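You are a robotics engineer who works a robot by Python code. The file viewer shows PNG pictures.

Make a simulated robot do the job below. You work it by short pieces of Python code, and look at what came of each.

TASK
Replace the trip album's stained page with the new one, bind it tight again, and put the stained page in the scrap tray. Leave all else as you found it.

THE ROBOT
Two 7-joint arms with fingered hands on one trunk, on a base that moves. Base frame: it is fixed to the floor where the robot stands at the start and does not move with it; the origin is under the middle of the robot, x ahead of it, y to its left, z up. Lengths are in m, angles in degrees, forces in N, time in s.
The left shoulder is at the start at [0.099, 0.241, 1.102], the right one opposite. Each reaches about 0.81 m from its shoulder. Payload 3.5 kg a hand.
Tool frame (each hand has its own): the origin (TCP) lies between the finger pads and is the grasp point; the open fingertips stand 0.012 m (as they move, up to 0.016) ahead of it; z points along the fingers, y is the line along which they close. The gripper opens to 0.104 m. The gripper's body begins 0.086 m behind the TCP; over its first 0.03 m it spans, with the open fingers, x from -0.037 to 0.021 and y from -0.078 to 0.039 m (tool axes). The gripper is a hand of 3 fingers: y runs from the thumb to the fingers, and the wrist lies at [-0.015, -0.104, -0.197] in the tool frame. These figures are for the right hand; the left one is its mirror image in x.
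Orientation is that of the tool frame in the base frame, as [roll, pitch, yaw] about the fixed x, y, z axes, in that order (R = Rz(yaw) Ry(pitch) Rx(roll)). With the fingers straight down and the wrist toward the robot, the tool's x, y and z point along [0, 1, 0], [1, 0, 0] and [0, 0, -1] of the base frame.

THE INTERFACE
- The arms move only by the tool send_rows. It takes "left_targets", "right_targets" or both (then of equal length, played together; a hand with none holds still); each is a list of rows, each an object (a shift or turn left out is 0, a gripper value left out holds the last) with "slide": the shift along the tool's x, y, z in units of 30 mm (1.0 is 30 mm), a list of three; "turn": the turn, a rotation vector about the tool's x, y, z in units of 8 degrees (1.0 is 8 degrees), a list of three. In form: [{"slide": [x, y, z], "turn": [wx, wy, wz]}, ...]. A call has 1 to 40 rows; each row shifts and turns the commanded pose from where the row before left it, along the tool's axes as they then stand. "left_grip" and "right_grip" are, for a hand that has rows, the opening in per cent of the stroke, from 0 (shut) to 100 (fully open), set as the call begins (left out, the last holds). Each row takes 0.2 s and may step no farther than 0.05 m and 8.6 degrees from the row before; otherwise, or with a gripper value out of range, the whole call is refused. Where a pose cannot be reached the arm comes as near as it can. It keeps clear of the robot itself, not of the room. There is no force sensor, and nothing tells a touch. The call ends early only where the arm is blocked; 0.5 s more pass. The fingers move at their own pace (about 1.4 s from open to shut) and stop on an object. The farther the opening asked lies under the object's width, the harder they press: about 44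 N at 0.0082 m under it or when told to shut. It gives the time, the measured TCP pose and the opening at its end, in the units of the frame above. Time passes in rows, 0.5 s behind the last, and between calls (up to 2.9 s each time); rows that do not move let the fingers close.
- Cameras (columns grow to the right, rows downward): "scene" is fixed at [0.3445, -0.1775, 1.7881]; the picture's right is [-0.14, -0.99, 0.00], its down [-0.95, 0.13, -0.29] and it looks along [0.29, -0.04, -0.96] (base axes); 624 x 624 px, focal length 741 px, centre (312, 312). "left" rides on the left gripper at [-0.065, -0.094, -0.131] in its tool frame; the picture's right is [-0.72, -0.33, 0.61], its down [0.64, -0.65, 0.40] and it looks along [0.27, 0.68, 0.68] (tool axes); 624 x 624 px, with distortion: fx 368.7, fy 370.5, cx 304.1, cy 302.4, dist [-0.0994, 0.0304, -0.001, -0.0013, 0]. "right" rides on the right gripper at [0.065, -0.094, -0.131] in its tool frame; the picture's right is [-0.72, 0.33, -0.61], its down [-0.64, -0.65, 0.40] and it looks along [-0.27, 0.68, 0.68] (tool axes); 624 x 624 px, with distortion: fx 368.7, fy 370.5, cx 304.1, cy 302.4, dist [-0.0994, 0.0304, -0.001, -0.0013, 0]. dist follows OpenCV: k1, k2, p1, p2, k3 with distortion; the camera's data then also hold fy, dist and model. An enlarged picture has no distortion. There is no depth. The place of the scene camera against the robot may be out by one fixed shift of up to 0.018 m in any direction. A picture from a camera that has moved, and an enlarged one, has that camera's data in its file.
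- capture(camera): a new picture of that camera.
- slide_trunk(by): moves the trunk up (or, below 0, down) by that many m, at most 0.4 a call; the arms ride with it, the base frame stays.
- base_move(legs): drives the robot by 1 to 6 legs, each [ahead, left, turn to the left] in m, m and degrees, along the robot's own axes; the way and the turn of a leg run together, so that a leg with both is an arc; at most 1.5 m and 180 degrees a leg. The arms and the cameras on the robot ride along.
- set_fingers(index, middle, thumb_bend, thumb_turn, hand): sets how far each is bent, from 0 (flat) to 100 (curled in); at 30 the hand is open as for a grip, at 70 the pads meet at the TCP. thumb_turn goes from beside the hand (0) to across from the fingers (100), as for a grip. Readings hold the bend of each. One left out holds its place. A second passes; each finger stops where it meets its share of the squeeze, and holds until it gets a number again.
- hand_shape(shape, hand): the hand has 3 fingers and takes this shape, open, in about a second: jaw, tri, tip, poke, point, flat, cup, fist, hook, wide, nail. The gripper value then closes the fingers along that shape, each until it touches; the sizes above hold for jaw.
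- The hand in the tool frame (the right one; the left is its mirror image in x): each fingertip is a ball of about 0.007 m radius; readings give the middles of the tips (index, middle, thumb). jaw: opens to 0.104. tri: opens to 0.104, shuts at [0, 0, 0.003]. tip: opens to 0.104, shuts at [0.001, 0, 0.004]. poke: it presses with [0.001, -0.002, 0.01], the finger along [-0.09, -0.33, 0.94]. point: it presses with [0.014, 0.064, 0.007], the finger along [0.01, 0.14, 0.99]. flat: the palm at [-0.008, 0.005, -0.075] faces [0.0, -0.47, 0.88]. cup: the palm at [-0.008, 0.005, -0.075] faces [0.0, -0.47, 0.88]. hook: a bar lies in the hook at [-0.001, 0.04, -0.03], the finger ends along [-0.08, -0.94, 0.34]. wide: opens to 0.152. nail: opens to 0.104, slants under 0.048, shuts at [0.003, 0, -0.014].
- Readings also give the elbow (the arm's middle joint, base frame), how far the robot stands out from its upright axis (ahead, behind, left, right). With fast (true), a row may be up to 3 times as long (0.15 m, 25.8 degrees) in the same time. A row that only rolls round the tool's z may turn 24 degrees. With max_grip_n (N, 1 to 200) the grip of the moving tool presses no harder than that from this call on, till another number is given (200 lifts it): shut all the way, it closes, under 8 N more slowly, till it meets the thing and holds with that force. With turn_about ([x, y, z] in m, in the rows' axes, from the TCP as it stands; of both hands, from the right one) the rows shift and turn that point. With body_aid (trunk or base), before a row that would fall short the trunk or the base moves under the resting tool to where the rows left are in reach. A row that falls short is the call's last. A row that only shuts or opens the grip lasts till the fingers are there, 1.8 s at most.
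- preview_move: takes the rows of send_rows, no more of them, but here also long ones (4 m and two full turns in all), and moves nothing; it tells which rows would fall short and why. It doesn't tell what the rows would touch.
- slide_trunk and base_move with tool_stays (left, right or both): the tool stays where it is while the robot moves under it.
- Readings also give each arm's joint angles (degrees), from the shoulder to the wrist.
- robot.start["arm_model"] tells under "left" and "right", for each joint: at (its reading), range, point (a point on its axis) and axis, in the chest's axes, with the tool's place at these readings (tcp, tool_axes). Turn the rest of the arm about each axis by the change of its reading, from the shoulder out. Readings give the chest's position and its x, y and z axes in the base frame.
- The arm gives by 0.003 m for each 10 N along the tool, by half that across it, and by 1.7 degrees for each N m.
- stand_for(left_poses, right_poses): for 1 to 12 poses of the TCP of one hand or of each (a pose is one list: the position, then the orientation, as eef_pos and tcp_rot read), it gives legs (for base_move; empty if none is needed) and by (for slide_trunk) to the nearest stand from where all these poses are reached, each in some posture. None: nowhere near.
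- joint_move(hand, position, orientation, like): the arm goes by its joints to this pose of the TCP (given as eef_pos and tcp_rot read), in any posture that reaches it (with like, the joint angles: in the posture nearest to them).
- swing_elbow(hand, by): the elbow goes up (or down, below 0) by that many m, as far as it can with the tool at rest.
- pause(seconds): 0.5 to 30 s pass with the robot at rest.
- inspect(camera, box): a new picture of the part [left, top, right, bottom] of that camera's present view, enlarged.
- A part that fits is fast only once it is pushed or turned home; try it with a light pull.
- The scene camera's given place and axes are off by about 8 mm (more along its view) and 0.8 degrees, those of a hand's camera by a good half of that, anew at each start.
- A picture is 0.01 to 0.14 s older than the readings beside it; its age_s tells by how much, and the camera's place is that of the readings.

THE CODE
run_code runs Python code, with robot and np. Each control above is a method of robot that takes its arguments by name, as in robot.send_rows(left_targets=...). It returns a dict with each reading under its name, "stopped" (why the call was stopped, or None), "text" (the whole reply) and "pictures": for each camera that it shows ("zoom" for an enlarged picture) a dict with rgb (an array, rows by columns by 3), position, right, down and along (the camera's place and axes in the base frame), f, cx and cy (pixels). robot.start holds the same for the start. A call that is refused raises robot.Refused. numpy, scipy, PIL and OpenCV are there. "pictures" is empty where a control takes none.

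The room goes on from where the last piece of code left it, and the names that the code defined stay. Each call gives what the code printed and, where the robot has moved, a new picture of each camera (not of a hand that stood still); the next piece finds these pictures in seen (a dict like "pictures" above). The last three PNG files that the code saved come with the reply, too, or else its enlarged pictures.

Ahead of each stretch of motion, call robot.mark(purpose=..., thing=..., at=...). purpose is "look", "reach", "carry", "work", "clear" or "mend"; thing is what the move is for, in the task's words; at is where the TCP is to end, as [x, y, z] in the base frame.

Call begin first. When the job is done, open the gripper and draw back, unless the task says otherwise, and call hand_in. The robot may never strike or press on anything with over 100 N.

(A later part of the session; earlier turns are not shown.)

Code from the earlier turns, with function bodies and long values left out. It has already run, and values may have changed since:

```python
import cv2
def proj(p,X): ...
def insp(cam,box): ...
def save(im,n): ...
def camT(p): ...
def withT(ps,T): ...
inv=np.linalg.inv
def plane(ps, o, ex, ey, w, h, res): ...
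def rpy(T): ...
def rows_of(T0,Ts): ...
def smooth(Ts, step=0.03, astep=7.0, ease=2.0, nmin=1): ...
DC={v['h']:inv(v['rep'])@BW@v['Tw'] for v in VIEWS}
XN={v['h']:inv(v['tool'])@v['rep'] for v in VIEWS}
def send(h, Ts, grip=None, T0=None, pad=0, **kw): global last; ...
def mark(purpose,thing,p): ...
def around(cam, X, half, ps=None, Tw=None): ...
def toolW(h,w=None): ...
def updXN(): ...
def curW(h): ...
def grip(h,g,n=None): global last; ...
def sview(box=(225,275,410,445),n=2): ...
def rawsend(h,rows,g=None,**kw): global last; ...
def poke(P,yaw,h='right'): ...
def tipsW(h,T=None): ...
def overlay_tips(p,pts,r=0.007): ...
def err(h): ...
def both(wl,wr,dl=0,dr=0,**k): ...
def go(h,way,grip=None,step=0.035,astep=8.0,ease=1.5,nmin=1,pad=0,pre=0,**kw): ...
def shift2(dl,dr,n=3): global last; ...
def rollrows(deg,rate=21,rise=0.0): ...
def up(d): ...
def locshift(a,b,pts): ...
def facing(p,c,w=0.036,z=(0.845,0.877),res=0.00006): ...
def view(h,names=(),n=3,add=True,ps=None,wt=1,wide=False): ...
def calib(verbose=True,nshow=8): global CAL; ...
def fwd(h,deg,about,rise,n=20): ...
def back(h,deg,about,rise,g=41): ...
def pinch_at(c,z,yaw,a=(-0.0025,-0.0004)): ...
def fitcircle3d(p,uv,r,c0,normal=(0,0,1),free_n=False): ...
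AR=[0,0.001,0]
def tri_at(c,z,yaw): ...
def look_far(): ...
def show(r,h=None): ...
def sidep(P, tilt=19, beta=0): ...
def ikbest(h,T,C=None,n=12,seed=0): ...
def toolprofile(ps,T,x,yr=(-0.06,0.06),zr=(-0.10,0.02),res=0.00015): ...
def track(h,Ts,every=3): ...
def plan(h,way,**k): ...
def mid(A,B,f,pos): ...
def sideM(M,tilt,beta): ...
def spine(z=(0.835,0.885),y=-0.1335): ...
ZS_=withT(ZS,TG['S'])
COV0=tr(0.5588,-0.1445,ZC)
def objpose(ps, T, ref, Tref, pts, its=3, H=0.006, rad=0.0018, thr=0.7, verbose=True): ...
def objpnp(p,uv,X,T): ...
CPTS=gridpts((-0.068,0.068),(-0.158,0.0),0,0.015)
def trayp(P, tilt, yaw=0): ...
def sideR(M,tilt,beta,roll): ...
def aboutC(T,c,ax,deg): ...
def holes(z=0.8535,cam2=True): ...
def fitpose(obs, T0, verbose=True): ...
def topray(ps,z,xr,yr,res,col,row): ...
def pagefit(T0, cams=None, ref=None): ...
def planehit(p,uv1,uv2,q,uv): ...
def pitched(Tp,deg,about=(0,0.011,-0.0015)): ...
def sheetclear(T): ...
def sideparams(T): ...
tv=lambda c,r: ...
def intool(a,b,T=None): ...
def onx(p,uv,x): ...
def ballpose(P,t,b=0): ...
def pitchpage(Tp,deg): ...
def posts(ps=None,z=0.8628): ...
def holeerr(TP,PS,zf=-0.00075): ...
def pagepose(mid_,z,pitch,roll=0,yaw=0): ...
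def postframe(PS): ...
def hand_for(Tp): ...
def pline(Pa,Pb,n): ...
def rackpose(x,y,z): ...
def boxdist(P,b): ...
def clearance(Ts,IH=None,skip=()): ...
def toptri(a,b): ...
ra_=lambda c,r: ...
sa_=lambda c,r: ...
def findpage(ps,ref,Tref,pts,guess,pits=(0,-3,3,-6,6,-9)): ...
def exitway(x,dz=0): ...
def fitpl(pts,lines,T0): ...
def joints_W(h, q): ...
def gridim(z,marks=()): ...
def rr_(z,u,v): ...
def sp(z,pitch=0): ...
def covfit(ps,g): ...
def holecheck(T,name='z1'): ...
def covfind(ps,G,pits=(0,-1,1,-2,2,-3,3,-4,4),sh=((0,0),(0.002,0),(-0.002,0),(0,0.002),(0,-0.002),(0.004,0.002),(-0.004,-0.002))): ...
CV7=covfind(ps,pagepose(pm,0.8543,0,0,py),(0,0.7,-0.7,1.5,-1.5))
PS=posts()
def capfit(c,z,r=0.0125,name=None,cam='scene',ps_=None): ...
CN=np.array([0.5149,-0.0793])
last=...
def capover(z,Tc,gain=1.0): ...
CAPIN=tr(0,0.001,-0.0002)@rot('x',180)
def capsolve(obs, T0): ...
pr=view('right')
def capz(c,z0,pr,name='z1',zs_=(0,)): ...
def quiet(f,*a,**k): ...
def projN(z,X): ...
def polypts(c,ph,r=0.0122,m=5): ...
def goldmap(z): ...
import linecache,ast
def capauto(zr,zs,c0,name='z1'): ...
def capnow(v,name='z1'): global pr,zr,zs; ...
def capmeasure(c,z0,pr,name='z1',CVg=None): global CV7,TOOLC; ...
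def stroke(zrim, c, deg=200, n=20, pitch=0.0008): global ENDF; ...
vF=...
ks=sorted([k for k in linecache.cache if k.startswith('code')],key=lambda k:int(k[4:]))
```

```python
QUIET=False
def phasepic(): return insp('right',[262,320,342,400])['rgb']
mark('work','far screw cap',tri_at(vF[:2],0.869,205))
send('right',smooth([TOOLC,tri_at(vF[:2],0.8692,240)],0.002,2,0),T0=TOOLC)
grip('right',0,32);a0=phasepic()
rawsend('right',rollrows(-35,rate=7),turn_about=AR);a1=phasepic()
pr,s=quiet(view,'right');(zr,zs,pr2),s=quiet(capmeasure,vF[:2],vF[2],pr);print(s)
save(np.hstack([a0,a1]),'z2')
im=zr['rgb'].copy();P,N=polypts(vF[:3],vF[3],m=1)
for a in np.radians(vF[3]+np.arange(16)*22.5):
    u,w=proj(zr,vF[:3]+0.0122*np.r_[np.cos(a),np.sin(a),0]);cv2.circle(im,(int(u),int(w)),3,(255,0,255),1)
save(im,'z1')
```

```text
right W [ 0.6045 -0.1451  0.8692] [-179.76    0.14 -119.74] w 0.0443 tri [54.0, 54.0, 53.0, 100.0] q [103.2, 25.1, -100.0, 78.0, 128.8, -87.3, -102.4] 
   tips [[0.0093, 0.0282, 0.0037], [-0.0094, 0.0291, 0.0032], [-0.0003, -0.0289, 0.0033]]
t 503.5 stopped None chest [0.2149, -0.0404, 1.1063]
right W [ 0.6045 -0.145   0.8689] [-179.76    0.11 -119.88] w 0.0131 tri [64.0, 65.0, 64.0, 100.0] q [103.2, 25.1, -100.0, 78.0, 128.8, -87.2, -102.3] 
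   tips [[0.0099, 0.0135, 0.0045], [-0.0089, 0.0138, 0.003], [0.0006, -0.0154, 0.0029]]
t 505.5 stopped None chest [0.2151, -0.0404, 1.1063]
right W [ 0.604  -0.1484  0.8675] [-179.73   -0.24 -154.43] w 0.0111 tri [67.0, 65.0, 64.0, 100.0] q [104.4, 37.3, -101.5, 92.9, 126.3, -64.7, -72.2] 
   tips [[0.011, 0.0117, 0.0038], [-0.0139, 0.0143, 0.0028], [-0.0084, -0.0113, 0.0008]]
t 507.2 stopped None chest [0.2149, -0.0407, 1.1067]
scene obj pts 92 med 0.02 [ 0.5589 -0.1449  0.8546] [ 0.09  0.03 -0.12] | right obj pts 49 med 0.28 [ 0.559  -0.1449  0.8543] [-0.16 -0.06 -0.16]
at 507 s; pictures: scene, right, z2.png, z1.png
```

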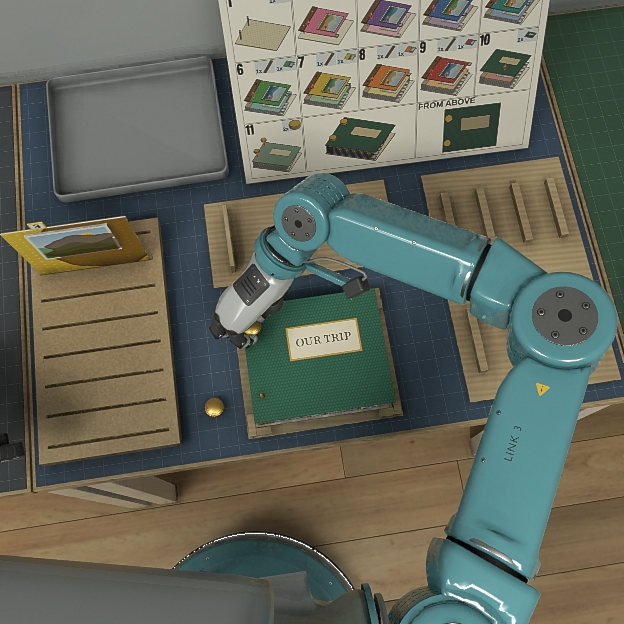

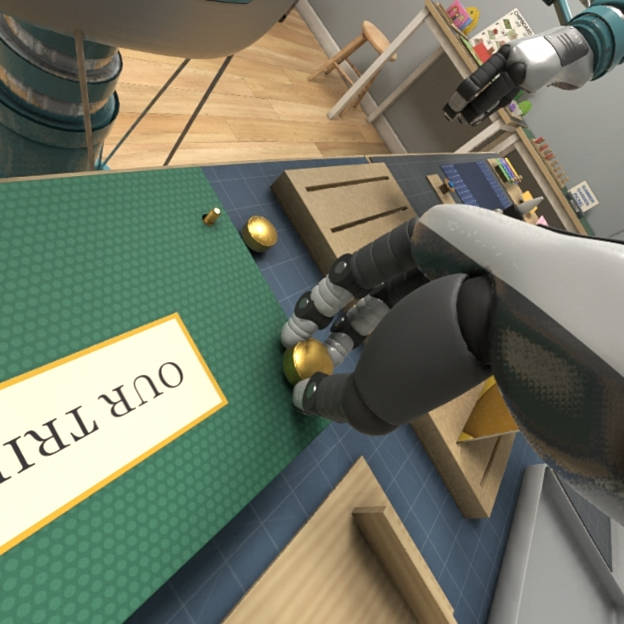

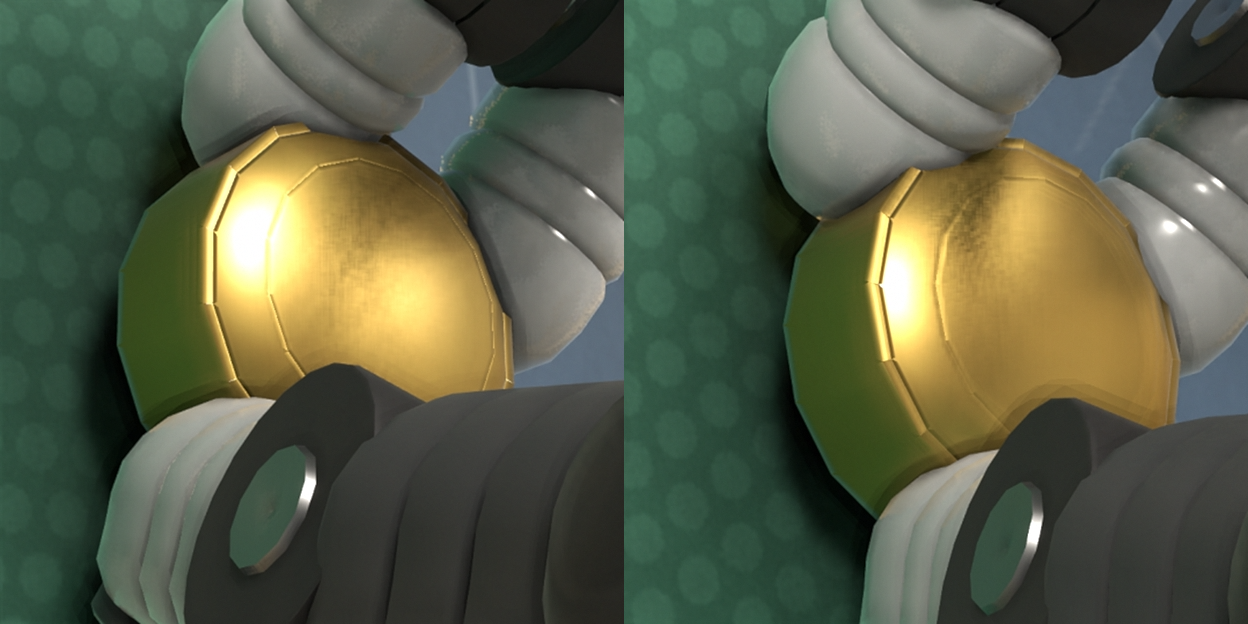

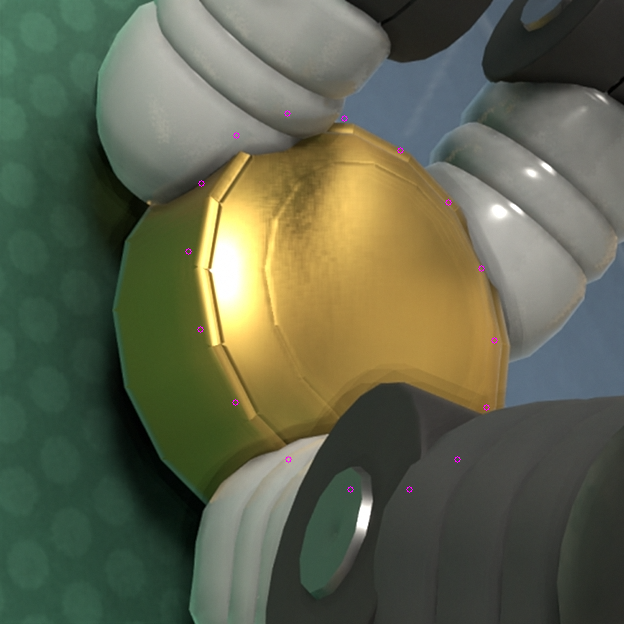

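```python
grip('right',41,20)
vF2=capnow(vF);print(vF2[3]%22.5,vF[3]%22.5,'rim over cover %.2f'%((vF2[2]-CV7[2,3])*1e3),TOOLC[:3,3],rpy(TOOLC))
```

```text
right W [ 0.6051 -0.1464  0.8694] [-179.59    0.05 -154.67] w 0.0436 tri [53.0, 53.0, 52.0, 100.0] q [104.5, 37.2, -101.5, 93.0, 126.1, -64.4, -71.8] 
   tips [[0.0092, 0.0284, 0.0045], [-0.0088, 0.0296, 0.0041], [-0.0006, -0.0287, 0.0032]]
t 508.7 stopped None chest [0.2147, -0.0404, 1.1068]
scene obj pts 89 med 0.02 [ 0.5589 -0.1448  0.8546] [ 0.1   0.02 -0.01] | right obj pts 44 med 0.24 [ 0.559  -0.1448  0.8543] [-0.14 -0.05 -0.05]
cap [ 0.6042 -0.1443  0.87  ] phase 6.8 res 2.02 px (79, 20)
6.791355785722447 5.175374463954185 rim over cover 15.43 [ 0.6044 -0.1457  0.869 ] [-179.7883   -0.011  -154.6503]
at 509 s; pictures: scene, right, z1.png
```

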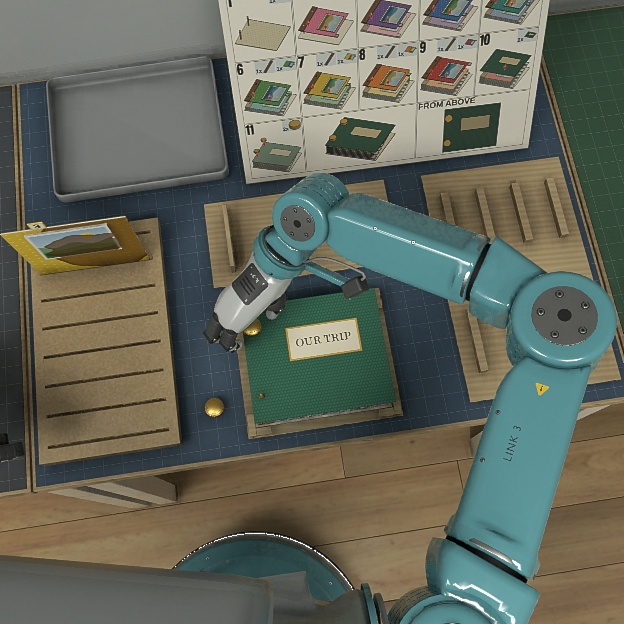

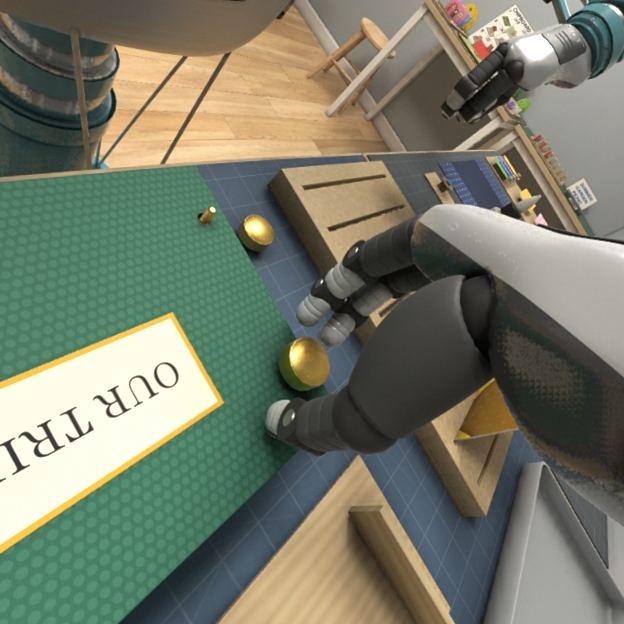

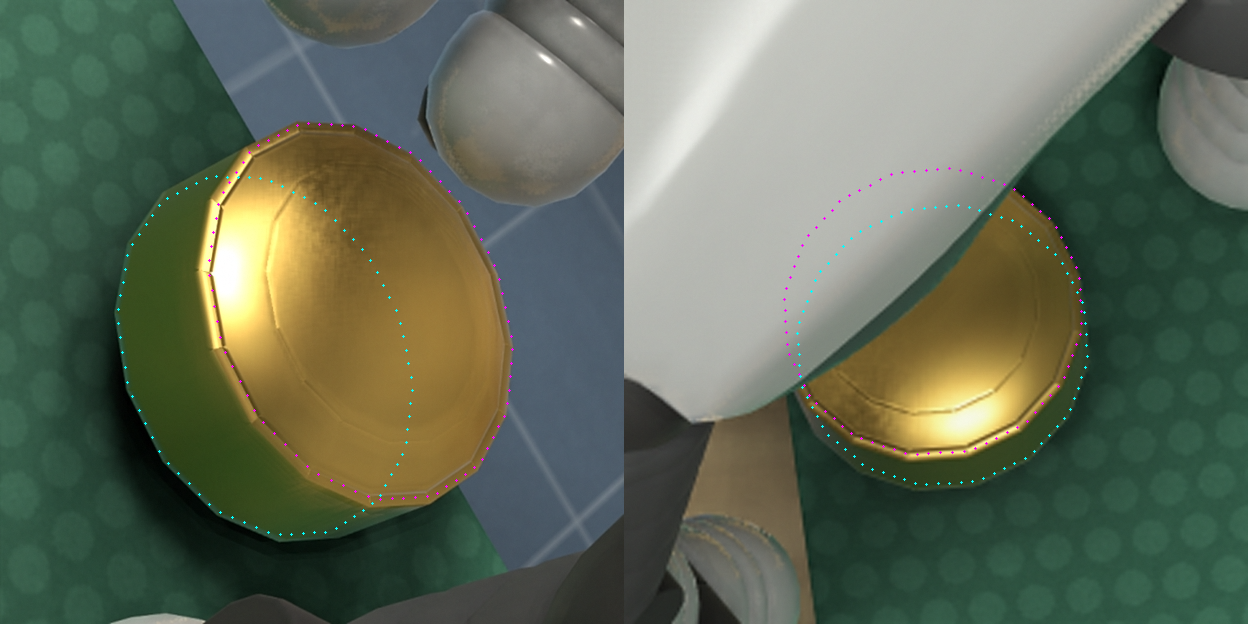

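```python
print(type(ZS_),len(ZS_) if isinstance(ZS_,list) else None)
def rect(ps_,c,z,h=0.016,res=0.00006):
    im=plane(ps_ if isinstance(ps_,list) else [ps_],[c[0]+h,c[1]+h,z],[0,-1,0],[-1,0,0],2*h,2*h,res).copy();return im
def polydraw(im,ph,h=0.016,res=0.00006):
    n=h/res
    for a in np.radians(ph+np.arange(16)*22.5):
        cv2.circle(im,(int(n-0.0133*np.sin(a)/res),int(n-0.0133*np.cos(a)/res)),3,(255,0,255),-1)
    return im
a=polydraw(rect(ZS_,[0.6038,-0.1445],0.8697),6.8);b=polydraw(rect(zs,vF2[:2],0.8697),6.8);c=polydraw(rect(ZS_,[0.5138,-0.1445],0.8697),6.8)
save(np.hstack([a,b,c]),'z1')
```

```text
<class 'list'> 4
at 509 s; pictures: z1.png
```

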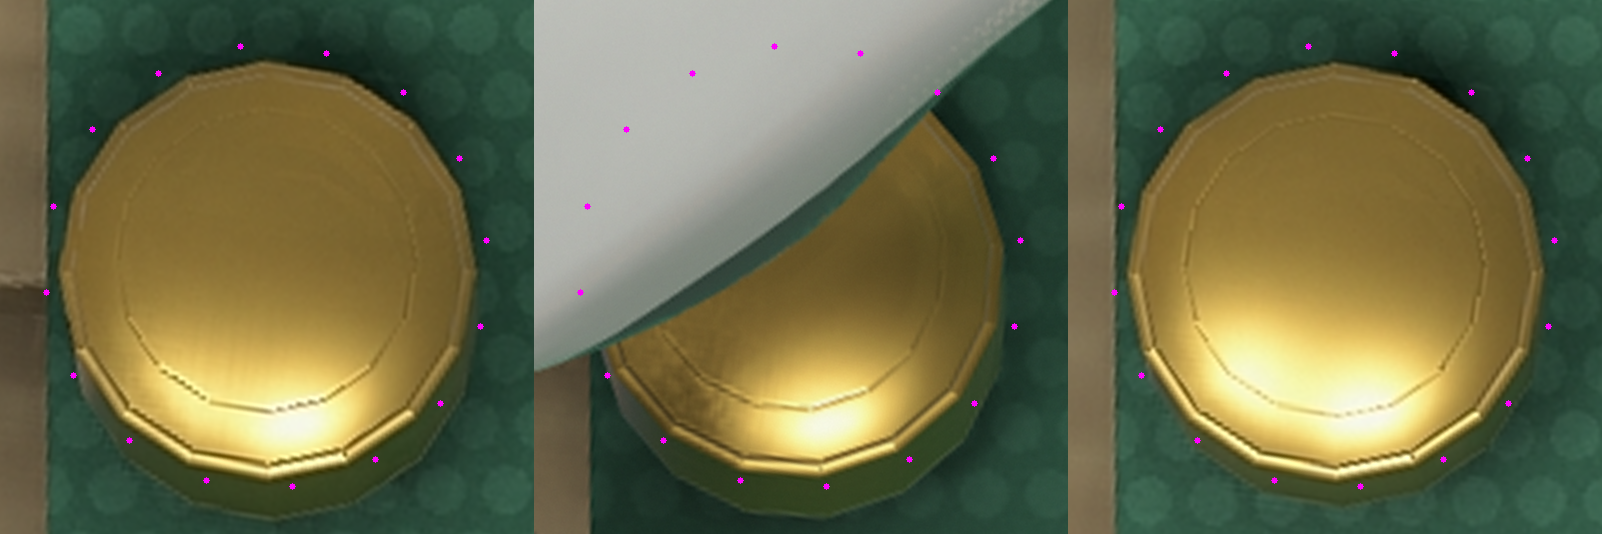

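```python
mark('work','far screw cap',tri_at(vF2[:2],0.869,180))
grip('right',0,36)
rawsend('right',rollrows(-24,rate=6),turn_about=AR);a1=phasepic()
grip('right',41,20)
vF3=capnow(vF2);print(vF3[3]%22.5,'rim over cover %.2f'%((vF3[2]-CV7[2,3])*1e3),TOOLC[:3,3],rpy(TOOLC))
```

```text
right W [ 0.6034 -0.1457  0.8681] [-179.62   -0.15 -154.63] w 0.0161 tri [65.0, 65.0, 63.0, 100.0] q [104.4, 37.3, -101.5, 93.1, 126.1, -64.4, -71.9] 
   tips [[0.0079, 0.0143, 0.003], [-0.0111, 0.0149, 0.0034], [0.0009, -0.0137, 0.002]]
t 510.9 stopped None chest [0.2145, -0.0405, 1.1068]
right W [ 0.6009 -0.1486  0.8677] [-179.8     0.13 -178.43] w 0.0126 tri [71.0, 62.0, 64.0, 100.0] q [110.3, 43.9, -109.2, 105.6, 117.6, -45.8, -45.2] 
   tips [[0.0108, 0.0059, 0.0013], [-0.0121, 0.0181, 0.0039], [-0.0038, -0.0109, 0.001]]
t 512.4 stopped None chest [0.2139, -0.0409, 1.1074]
right W [ 0.6051 -0.1457  0.8691] [-179.97    0.32 -179.11] w 0.0434 tri [53.0, 54.0, 53.0, 100.0] q [110.3, 43.6, -109.1, 105.3, 117.5, -45.4, -44.6] 
   tips [[0.0083, 0.0286, 0.0043], [-0.009, 0.028, 0.0037], [-0.0011, -0.0286, 0.0031]]
t 514.0 stopped None chest [0.2155, -0.0398, 1.1079]
scene no good fit | right obj pts 40 med 0.36 [ 0.5593 -0.1452  0.8545] [-0.12  0.11  0.11]
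cap [ 0.6041 -0.1443  0.8701] phase 6.0 res 2.20 px (86, 20)
5.973463511665115 rim over cover 15.54 [ 0.6042 -0.1451  0.8689] [ 179.7827    0.2999 -179.0704]
at 514 s; pictures: scene, right, z1.png
```

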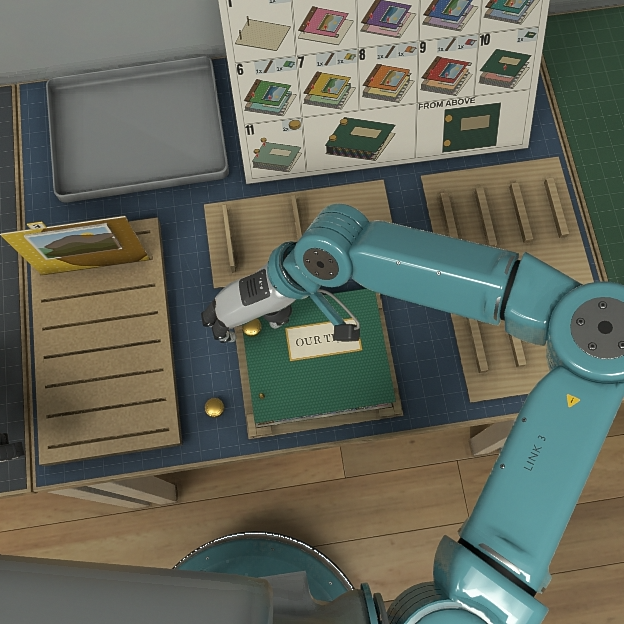

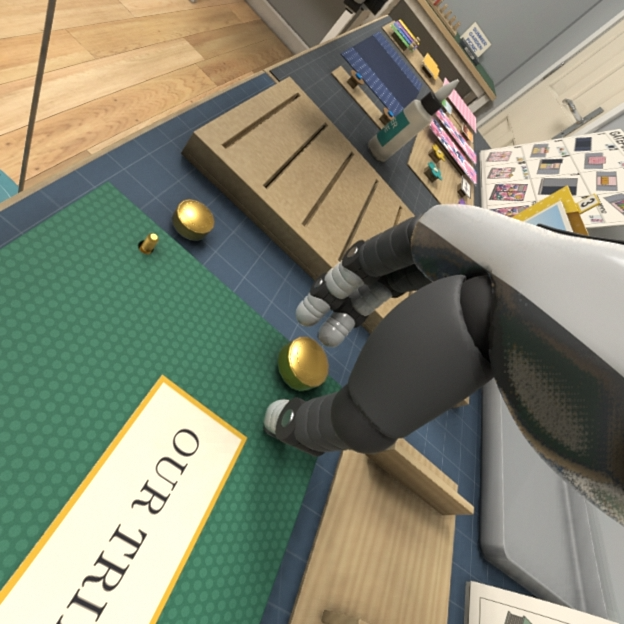

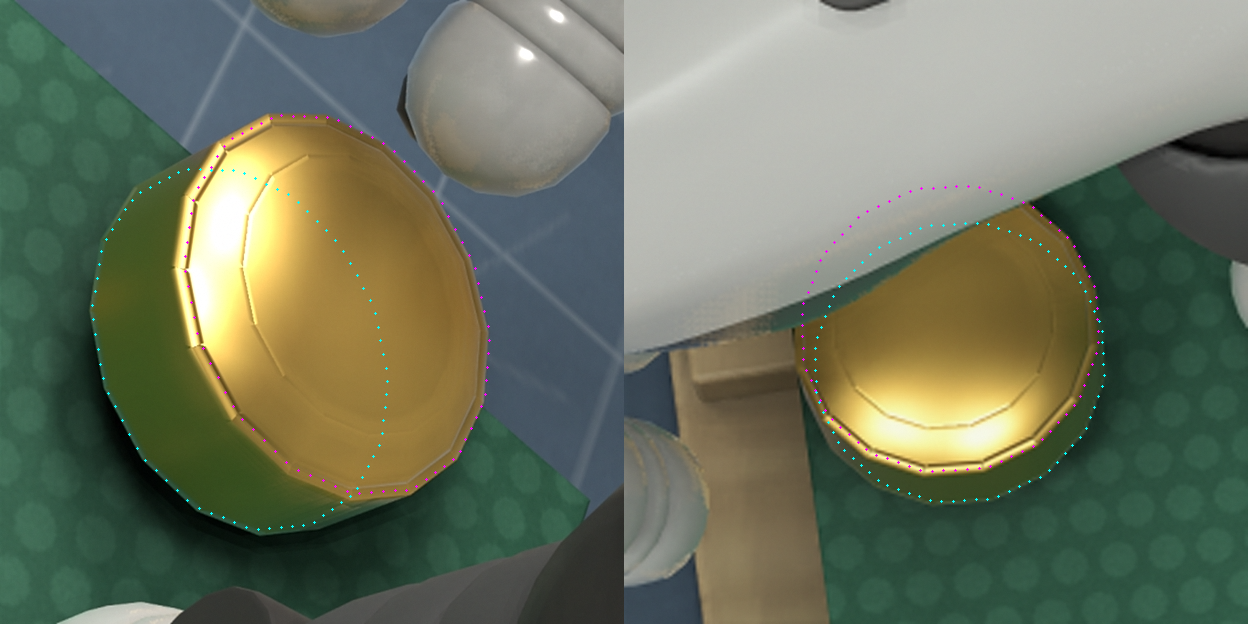

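```python
T0=curW('right');c0=(T0@np.r_[AR,1])[:2]
G_=tri_at(CN,0.8235,120)
w=[tri_at(c0,0.888,178),tri_at(c0*0.55+CN*0.45,0.897,150),tri_at(CN+[0.004,-0.002],0.872,124),tri_at(CN,0.848,120),G_]
Ts=smooth([T0]+w,0.018,7,2);print(len(Ts));print(track('right',Ts,4))
pv=robot.preview_move(right_targets=rows_of(T0,Ts));print(pv['text'][:30])
if pv['text'].startswith('every'):
    mark('reach','near screw cap',G_)
    send('right',Ts,T0=T0)
    pr=view('right');Tr=toolW('right');print(tipsW('right',Tr).round(4))
    save(around('right',np.r_[CN,0.822],70,pr)['rgb'],'z1')
    zf=around('right',np.r_[vF3[:2],0.862],36,pr);save(zf['rgb'],'z2')
```

```text
14
0 [ 0.605 -0.146  0.875] [ 95.  46. -87. 106. 105. -57. -38.] 0.0 38
4 [ 0.579 -0.127  0.896] [ 85.  47. -73. 122.  79. -62.   4.] 0.0 22
8 [ 0.528 -0.089  0.883] [ 89.  40. -85. 139.  50. -75.  58.] 0.0 5
12 [ 0.514 -0.08   0.829] [ 85.  33. -96. 139.  33. -82.  78.] 0.0 5
13 [ 0.514 -0.08   0.824] [ 83.  33. -95. 139.  32. -82.  76.] 0.0 5
3.336835123893877
every row is in reach
right fi
right W [ 0.5131 -0.0805  0.8236] [-179.67    0.25  120.27] w 0.043 tri [54.0, 54.0, 53.0, 100.0] q [106.8, 27.2, -117.6, 138.3, 33.5, -70.0, 95.9] 
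   tips [[0.0088, 0.0277, 0.0042], [-0.0084, 0.028, 0.0045], [-0.0011, -0.0286, 0.0031]]
t 517.2 stopped None chest [0.2136, -0.0403, 1.1084]
right pts 0 17 med 0.54 max 1.61 mrad vs guess: deg [0.12 0.14 0.03] mm [-1.1  0.2 -1.3]
tool by camera [ 0.5125 -0.0801  0.8227] [-179.86    0.28  120.27]
[[ 0.532  -0.0586  0.8183]
 [ 0.5409 -0.0733  0.8181]
 [ 0.4883 -0.0955  0.8196]]
at 517 s; pictures: scene, right, z1.png, z2.png
```

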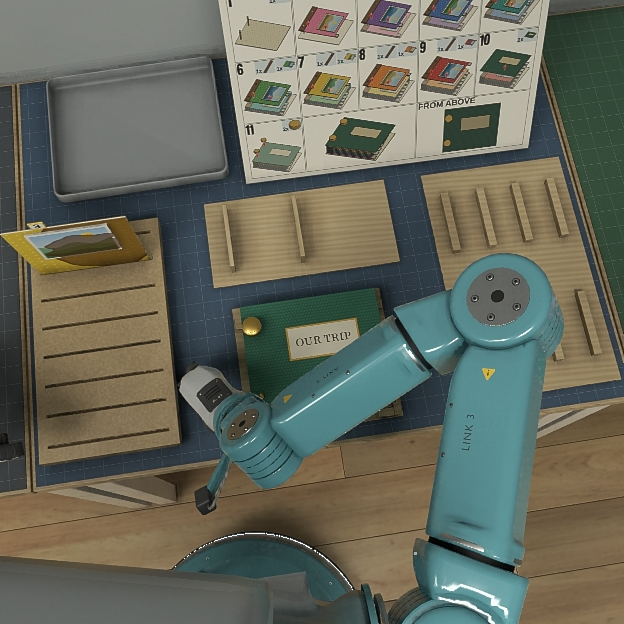

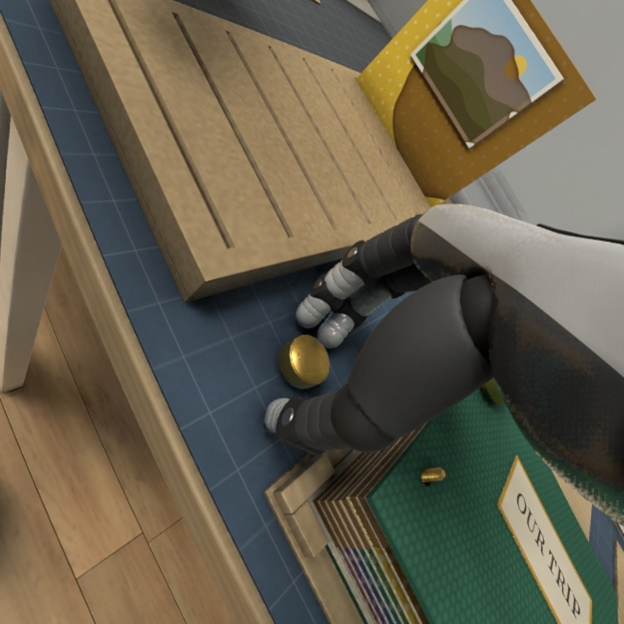

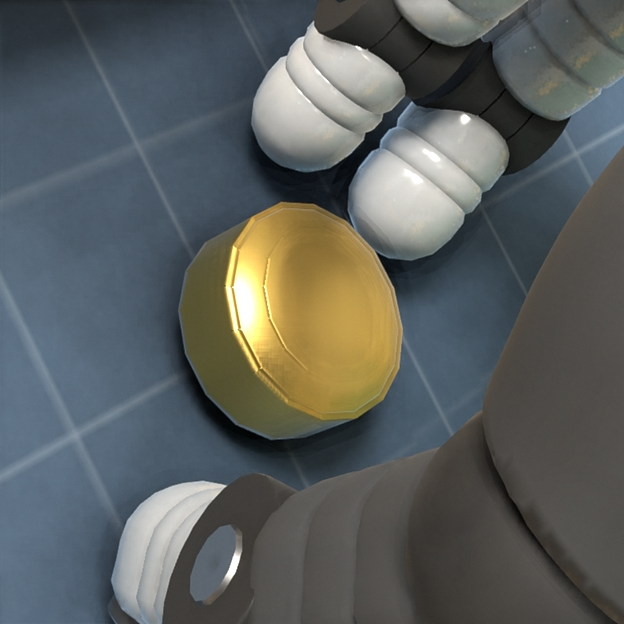

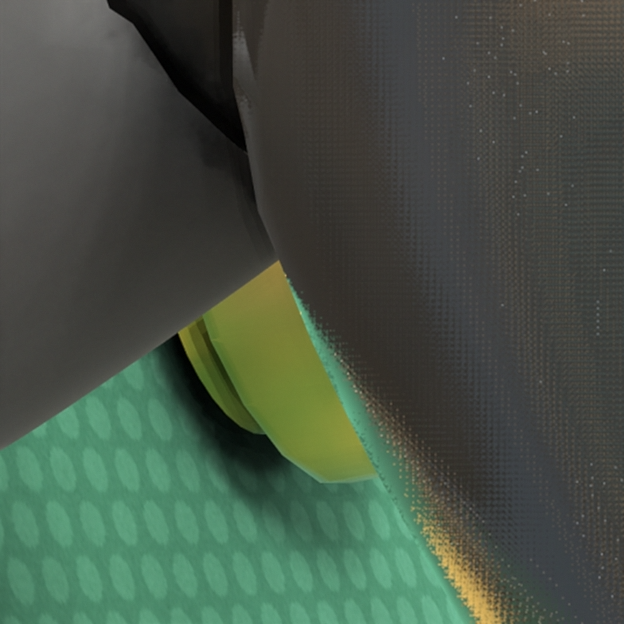

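```python
pN=posts()[0];print(pN)
T0=curW('right')
def carryN(yaw):
    w=[tri_at(CN+[-0.001,0],0.850,123),tri_at(CN*0.85+pN*0.15,0.882,145),tri_at(CN*0.3+pN*0.7,0.892,205),tri_at(pN,0.8805,yaw)]
    return smooth([T0]+w,0.02,8,1.5)
Ts=carryN(262)
ex_=[tri_at(pN,0.871,y) for y in np.arange(262,49,-8.)]
track('right',Ts+ex_,3)
print(robot.preview_move(right_targets=rows_of(T0,Ts)+rollrows(-210))['text'][:300])
print(robot.start['arm_model']['right'].keys() if isinstance(robot.start['arm_model']['right'],dict) else '')
am=robot.start['arm_model']['right'];print([j['range'] for j in am['joints']] if 'joints' in am else am)
```

```text
[ 0.5143 -0.1429]
0 [ 0.513 -0.08   0.831] [  94.   32. -103.  139.   35.  -77.   82.] 0.0 5
3 [ 0.514 -0.085  0.875] [ 90.  40. -88. 140.  49. -70.  56.] 0.0 4
6 [ 0.515 -0.098  0.887] [ 86.  46. -79. 134.  70. -62.  17.] 0.0 10
9 [ 0.515 -0.113  0.891] [ 83.  46. -74. 125.  92. -64. -19.] 0.0 19
12 [ 0.515 -0.125  0.892] [ 85.  42. -74. 116. 107. -73. -48.] 0.0 28
15 [ 0.515 -0.134  0.89 ] [ 91.  37. -81. 107. 117. -83. -72.] 0.0 32
18 [ 0.515 -0.141  0.884] [ 98.  31. -90. 101. 122. -91. -93.] 0.0 24
21 [ 0.515 -0.143  0.871] [  99.   28.  -95.   99.  123.  -92. -102.] 0.0 23
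24 [ 0.515 -0.143  0.871] [ 93.  36. -87. 105. 119. -84. -82.] 0.0 31
27 [ 0.515 -0.144  0.871] [ 86.  44. -78. 113. 110. -75. -60.] 0.0 31
30 [ 0.515 -0.144  0.871] [ 80.  50. -73. 123.  97. -65. -34.] 0.0 21
33 [ 0.514 -0.144  0.871] [ 77.  54. -71. 133.  78. -61.  -2.] 0.0 11
36 [ 0.514 -0.144  0.871] [ 76.  54. -74. 142.  56. -67.  34.] 0.0 2
39 [ 0.513 -0.143  0.871] [  34.   16.  -30.  144.   25. -115.   22.] 8.0 0
42 [ 0.513 -0.143  0.871] [  66.   32.  -68.  144.   33. -115.   81.] 7.7 0
45 [ 0.513 -0.143  0.871] [ 116.   21. -113.  142.   60.  -98.  142.] 0.0 2
47 [ 0.514 -0.142  0.871] [ 121.   13. -116.  136.   73.  -96.  157.] 0.0 8
right hand would fall short: row 28, 29, 30, 31, 32 (row 28: joint 4 at its end (1 is at the shoulder); short by 0.001 m and 10.0 degrees; another posture of the arm reaches the last pose; with body_aid the robot looks for a place from which the rows are in reach)
right fingertips at the last pose, 
dict_keys(['at', 'range', 'point', 'axis', 'slides', 'tcp', 'tool_axes'])
{'at': [21.68, 82.03, 37.87, 133.94, 91.52, -101.73, 39.68], 'range': [[-66.0, 170.0], [-23.0, 147.0], [-147.0, 147.0], [2.0, 144.0], [-164.0, 164.0], [-115.0, 115.0], [-172.0, 172.0]], 'point': [[0.02, -0.1735, 0.0], [0.02, -0.2405, 0.0], [0.0246, -0.3301, -0.0117], [0.0501, -0.5417, -0.0142], [0.0908, -0.5081, 0.0631], [0.1534, -0.3896, 0.1968], [0.1954, -0.3896, 0.1613]], 'axis': [[0.0, -1.0, 0.0], [-0.9293, 0.0, -0.3694], [0.0512, -0.9903, -0.1288], [-0.8593, -0.1094, 0.4997], [0.331, 0.6259, 0.7062], [0.4126, -0.769, 0.4882], [0.7637, -0.0001, -0.6456]], 'slides': [False, False, False, False, False, False, False], 'tcp': [0.2989, -0.3745, 0.0275], 'tool_axes': [[-0.0005, 1.0, -0.0008], [0.9752, 0.0007, 0.2213], [0.2213, -0.0007, -0.9752]]}
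at 517 s; pictures: scene, 2572_zoom.png, 2573_zoom.png
```

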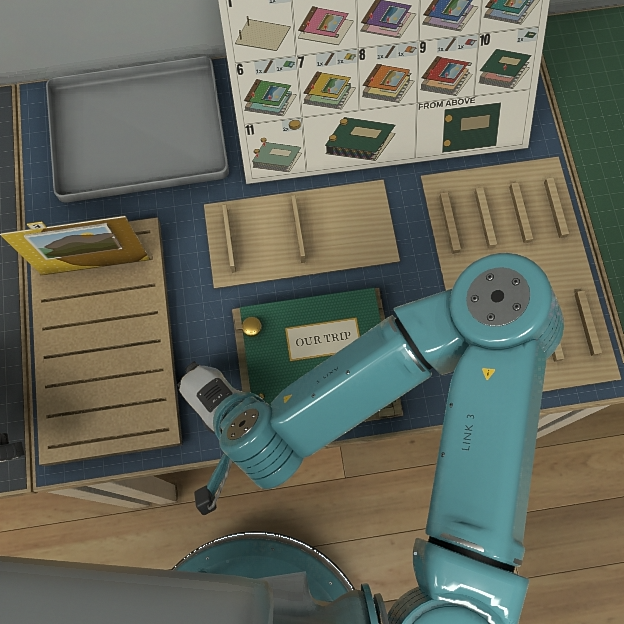

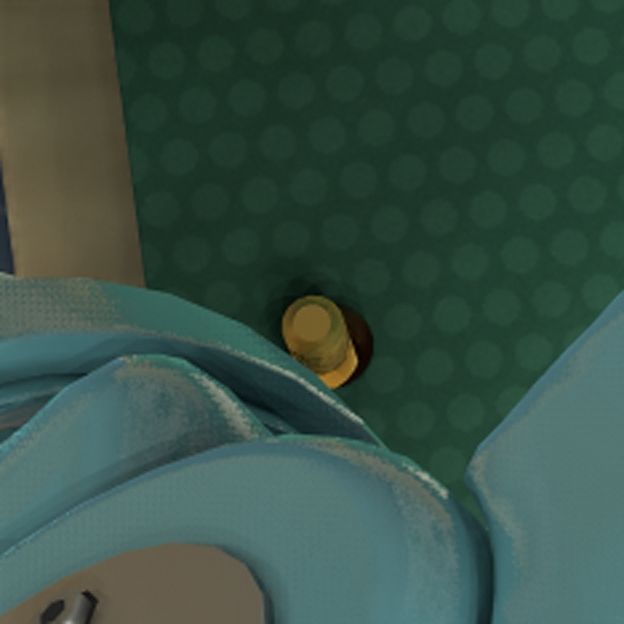

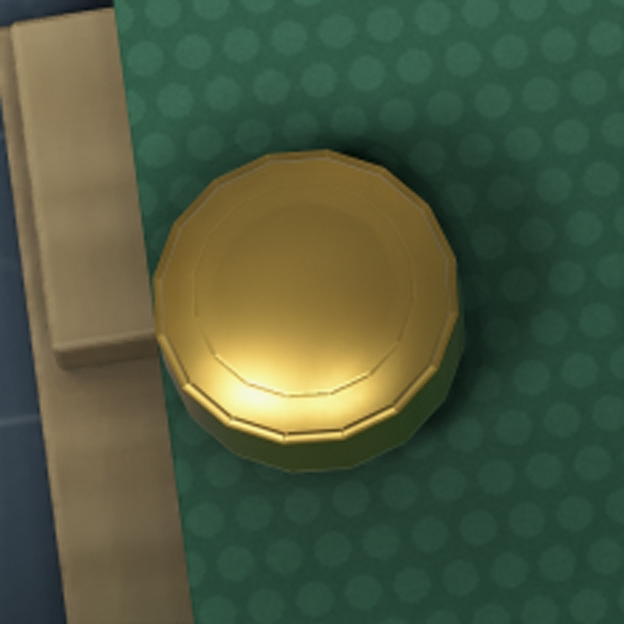

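```python
Ts=carryN(262);base_rows=rows_of(T0,Ts)+[up(-0.010)]
for extra in (10,20,30,40,50,60):
    t=robot.preview_move(right_targets=base_rows+rollrows(extra))['text'].split('\n')[0];print(262+extra,t[:200])
Ts=carryN(240);base_rows=rows_of(T0,Ts)+[up(-0.010)]
for extra in (95,100,105,110,115,120):
    t=robot.preview_move(right_targets=base_rows+rollrows(-extra))['text'].split('\n')[0];print(240-extra,t[:160])
track('right',carryN(262)+[tri_at(pN,0.871,y) for y in np.arange(262,331,6.)],2)
save(a0,'z1')
```

```text
272 every row is in reach
282 every row is in reach
292 every row is in reach
302 every row is in reach
312 every row is in reach
322 every row is in reach
145 every row is in reach
140 every row is in reach
135 every row is in reach
130 right hand would fall short: row 26 (row 26: joint 4 at its end (1 is at the shoulder); short by 0.001 m and 4.0 degrees; the last pose is in reach with the tru
125 right hand would fall short: row 26 (row 26: joint 4 at its end (1 is at the shoulder); short by 0.002 m and 10.0 degrees; the last pose is in reach with the tr
120 right hand would fall short: row 25, 26 (row 25: joint 4 at its end (1 is at the shoulder); short by 0.002 m and 3.0 degrees; the last pose is in reach with the
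0 [ 0.513 -0.08   0.831] [  94.   32. -103.  139.   35.  -77.   82.] 0.0 5
2 [ 0.513 -0.081  0.862] [ 91.  37. -93. 140.  43. -75.  67.] 0.0 4
4 [ 0.514 -0.09   0.882] [ 89.  43. -85. 138.  56. -66.  43.] 0.0 6
6 [ 0.515 -0.098  0.887] [ 86.  46. -79. 134.  70. -62.  17.] 0.0 10
8 [ 0.515 -0.108  0.89 ] [ 84.  46. -75. 128.  85. -62.  -8.] 0.0 16
10 [ 0.515 -0.118  0.891] [ 83.  45. -73. 122.  98. -67. -30.] 0.0 22
12 [ 0.515 -0.125  0.892] [ 85.  42. -74. 116. 107. -73. -48.] 0.0 28
14 [ 0.515 -0.131  0.891] [ 89.  39. -78. 110. 114. -80. -64.] 0.0 34
16 [ 0.515 -0.137  0.888] [ 93.  35. -84. 105. 119. -86. -79.] 0.0 29
18 [ 0.515 -0.141  0.884] [ 98.  31. -90. 101. 122. -91. -93.] 0.0 24
20 [ 0.515 -0.143  0.88 ] [ 100.   28.  -94.   99.  123.  -93. -102.] 0.0 22
22 [ 0.515 -0.143  0.871] [ 101.   26.  -96.   98.  123.  -94. -107.] 0.0 21
24 [ 0.515 -0.143  0.871] [ 104.   22. -100.   97.  123.  -97. -117.] 0.0 18
26 [ 0.515 -0.143  0.871] [ 107.   18. -104.   97.  123.  -99. -126.] 0.0 16
28 [ 0.515 -0.142  0.871] [ 109.   15. -107.   98.  121. -100. -135.] 0.0 15
30 [ 0.515 -0.142  0.871] [ 112.   12. -109.  100.  119. -101. -143.] 0.0 14
32 [ 0.515 -0.142  0.871] [ 114.   10. -111.  103.  115. -102. -151.] 0.0 13
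at 517 s; pictures: scene, z1.png
```

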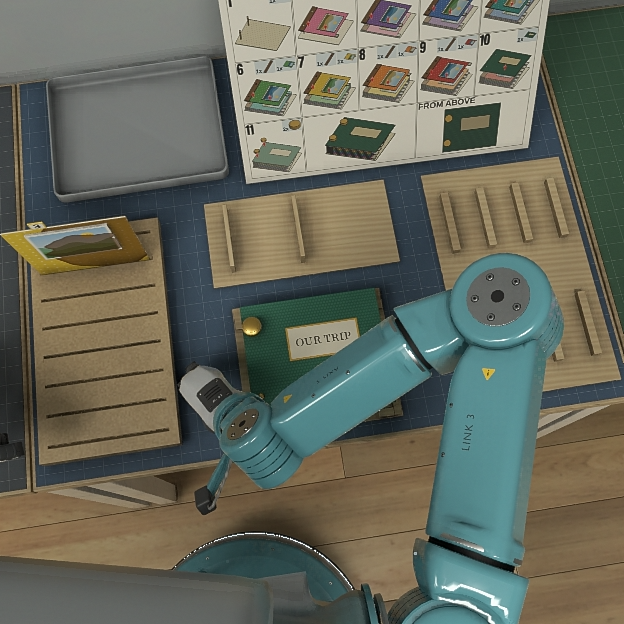

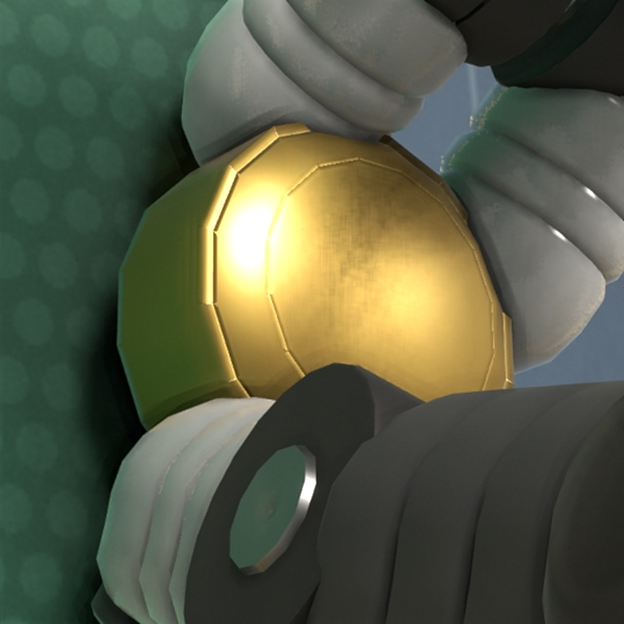

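```python
grip('right',0,20)
T0=curW('right')
w=[tri_at(CN+[-0.001,0],0.850,124),tri_at(CN*0.85+pN*0.15,0.882,152),tri_at(CN*0.3+pN*0.7,0.891,245),tri_at(pN,0.880,315)]
Ts=smooth([T0]+w,0.02,8.2,1.5);print(len(Ts))
pv=robot.preview_move(right_targets=rows_of(T0,Ts));print(pv['text'][:100])
if pv['text'].startswith('every') and last['right_width']>0.014:
    mark('carry','near screw cap',tri_at(pN,0.872,315))
    send('right',Ts,T0=T0)
    pr=view('right');Tr=toolW('right');print(curW('right')[:3,3])
    (zr,zs,pr2),s=quiet(capmeasure,pN,0.881,pr);print(s,TOOLC[:3,3])
    pl=view('left',add=False);zl=around('left',np.r_[pN,0.868],22,pl)
    save(np.hstack([capover(zr,TOOLC@CAPIN),capover(zs,TOOLC@CAPIN,1.3)]),'z1');save(capover(zl,TOOLC@CAPIN),'z2')
```

```text
right W [ 0.5132 -0.0804  0.8232] [-179.65    0.24  120.29] w 0.0161 tri [66.0, 66.0, 62.0, 100.0] q [106.8, 27.2, -117.6, 138.3, 33.5, -69.9, 95.9] 
   tips [[0.0091, 0.0132, 0.0029], [-0.0091, 0.0128, 0.0036], [0.0, -0.0168, 0.0029]]
t 519.0 stopped None chest [0.2137, -0.0402, 1.1083]
27
every row is in reach
right fingertips at the last pose, as now bent (base frame): [[0.518, -0.157, 
right W [ 0.5153 -0.1423  0.8794] [-179.83    0.06  -45.07] w 0.0147 tri [66.0, 66.0, 62.0, 100.0] q [111.0, 13.5, -106.3, 100.6, 118.6, -103.4, -140.9] 
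   tips [[0.0086, 0.0127, 0.0039], [-0.0098, 0.0111, 0.004], [-0.0001, -0.0176, 0.0029]]
t 524.7 stopped None chest [0.2144, -0.0392, 1.1068]
right pts 0 32 med 1.02 max 2.30 mrad vs guess: deg [-0.23  0.23  0.36] mm [-0.7 -1.2 -0.1]
tool by camera [ 0.5143 -0.1426  0.8795] [-179.91    0.04  -45.56]
[ 0.5153 -0.1423  0.8794]
scene no good fit | right obj pts 76 med 0.20 [ 0.5593 -0.1449  0.8545] [-0.    0.01 -0.05]
 [ 0.5139 -0.1426  0.8796]
left pts 0 36 med 0.27 max 1.19 mrad vs guess: deg [0.01 0.02 0.08] mm [ 1.5 -0.5  0.1]
at 525 s; pictures: scene, right, z1.png, z2.png
```

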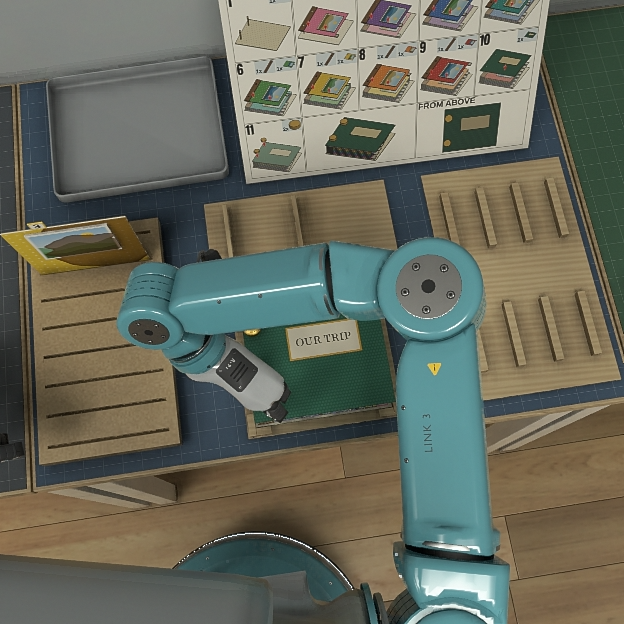

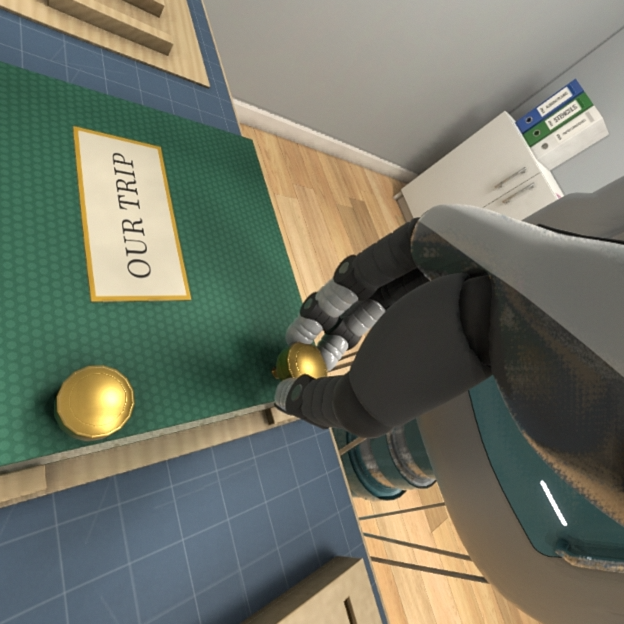

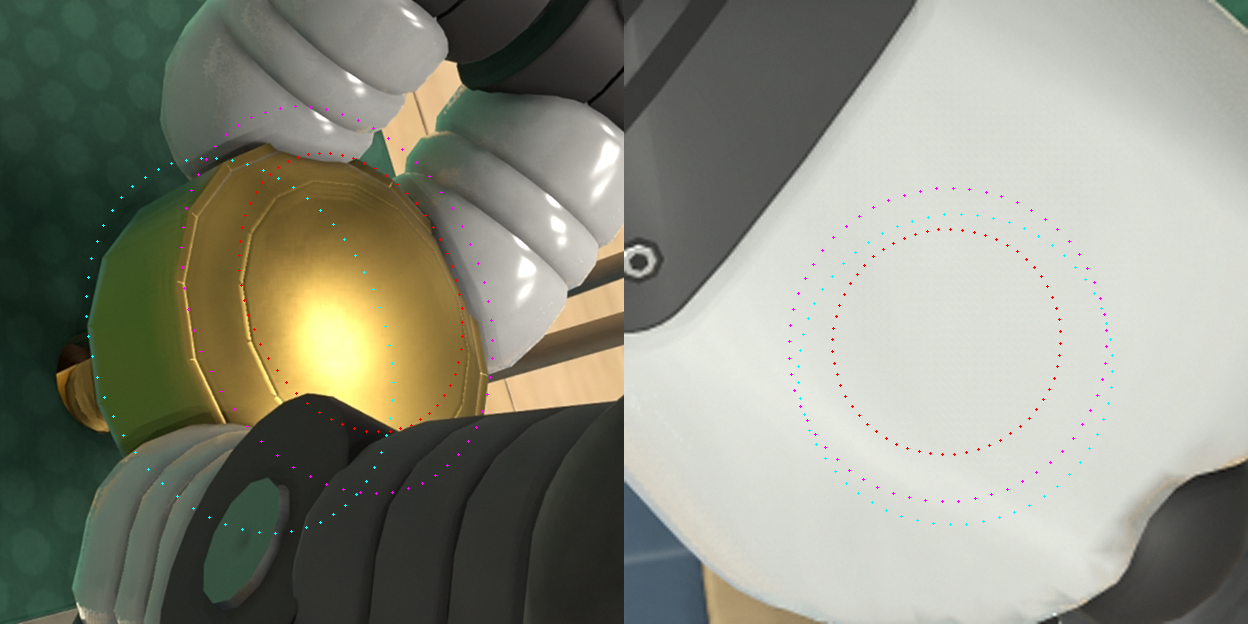

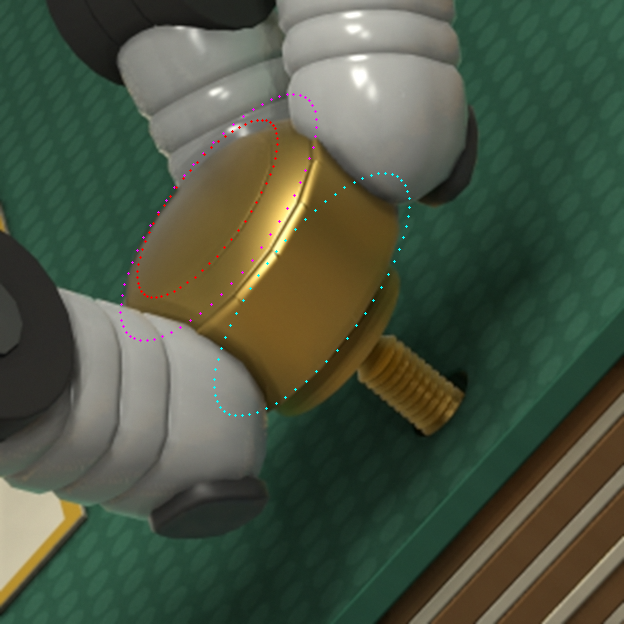

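```python
RT=0.0122;hb=-0.0099
obs=[(zr,*uv,RT,0) for uv in ((268,143),(188,212),(179,284),(188,361),(222,425),(487,376))]+[(zr,*uv,0.012,hb) for uv in ((137,208),(104,259),(89,331),(96,402))]+[(zl,*uv,RT,0) for uv in ((318,142),(304,205),(275,255),(240,298),(196,333))]+[(zl,*uv,0.012,hb) for uv in ((401,207),(271,408))]
TC=capsolve(obs,TOOLC@CAPIN);print((inv(TOOLC)@TC)[:3,3])
def postover(im,z,c):
    for zz,r in ((0.8543,0.0025),(0.861,0.0025),(0.8628,0.0014)):
        for a in np.radians(np.arange(0,360,20)):
            u,v=proj(z,np.r_[c[0]+r*np.cos(a),c[1]+r*np.sin(a),zz]);cv2.circle(im,(int(round(u)),int(round(v))),1,(255,255,255),-1)
    b=(TC@np.r_[0,0,-0.0143,1])[:3];u,v=proj(z,b);cv2.drawMarker(im,(int(round(u)),int(round(v))),(255,0,0),cv2.MARKER_CROSS,12,1)
    return im
save(np.hstack([postover(capover(zr,TC,1.3),zr,pN),postover(capover(zl,TC,1.3),zl,pN)]),'z1')
```

```text
top [ 0.5138 -0.1419  0.8795] axis [-0.6  2. ] bottom [ 0.5139 -0.1424  0.8652] res [-0.42  0.41  0.26  0.51  0.17  0.26 -0.16 -0.24 -0.05  0.31  0.01  0.31  0.21  0.12 -0.33 -0.24 -1.14]
[-0.0006 -0.0004  0.0002]
at 525 s; pictures: z1.png
```

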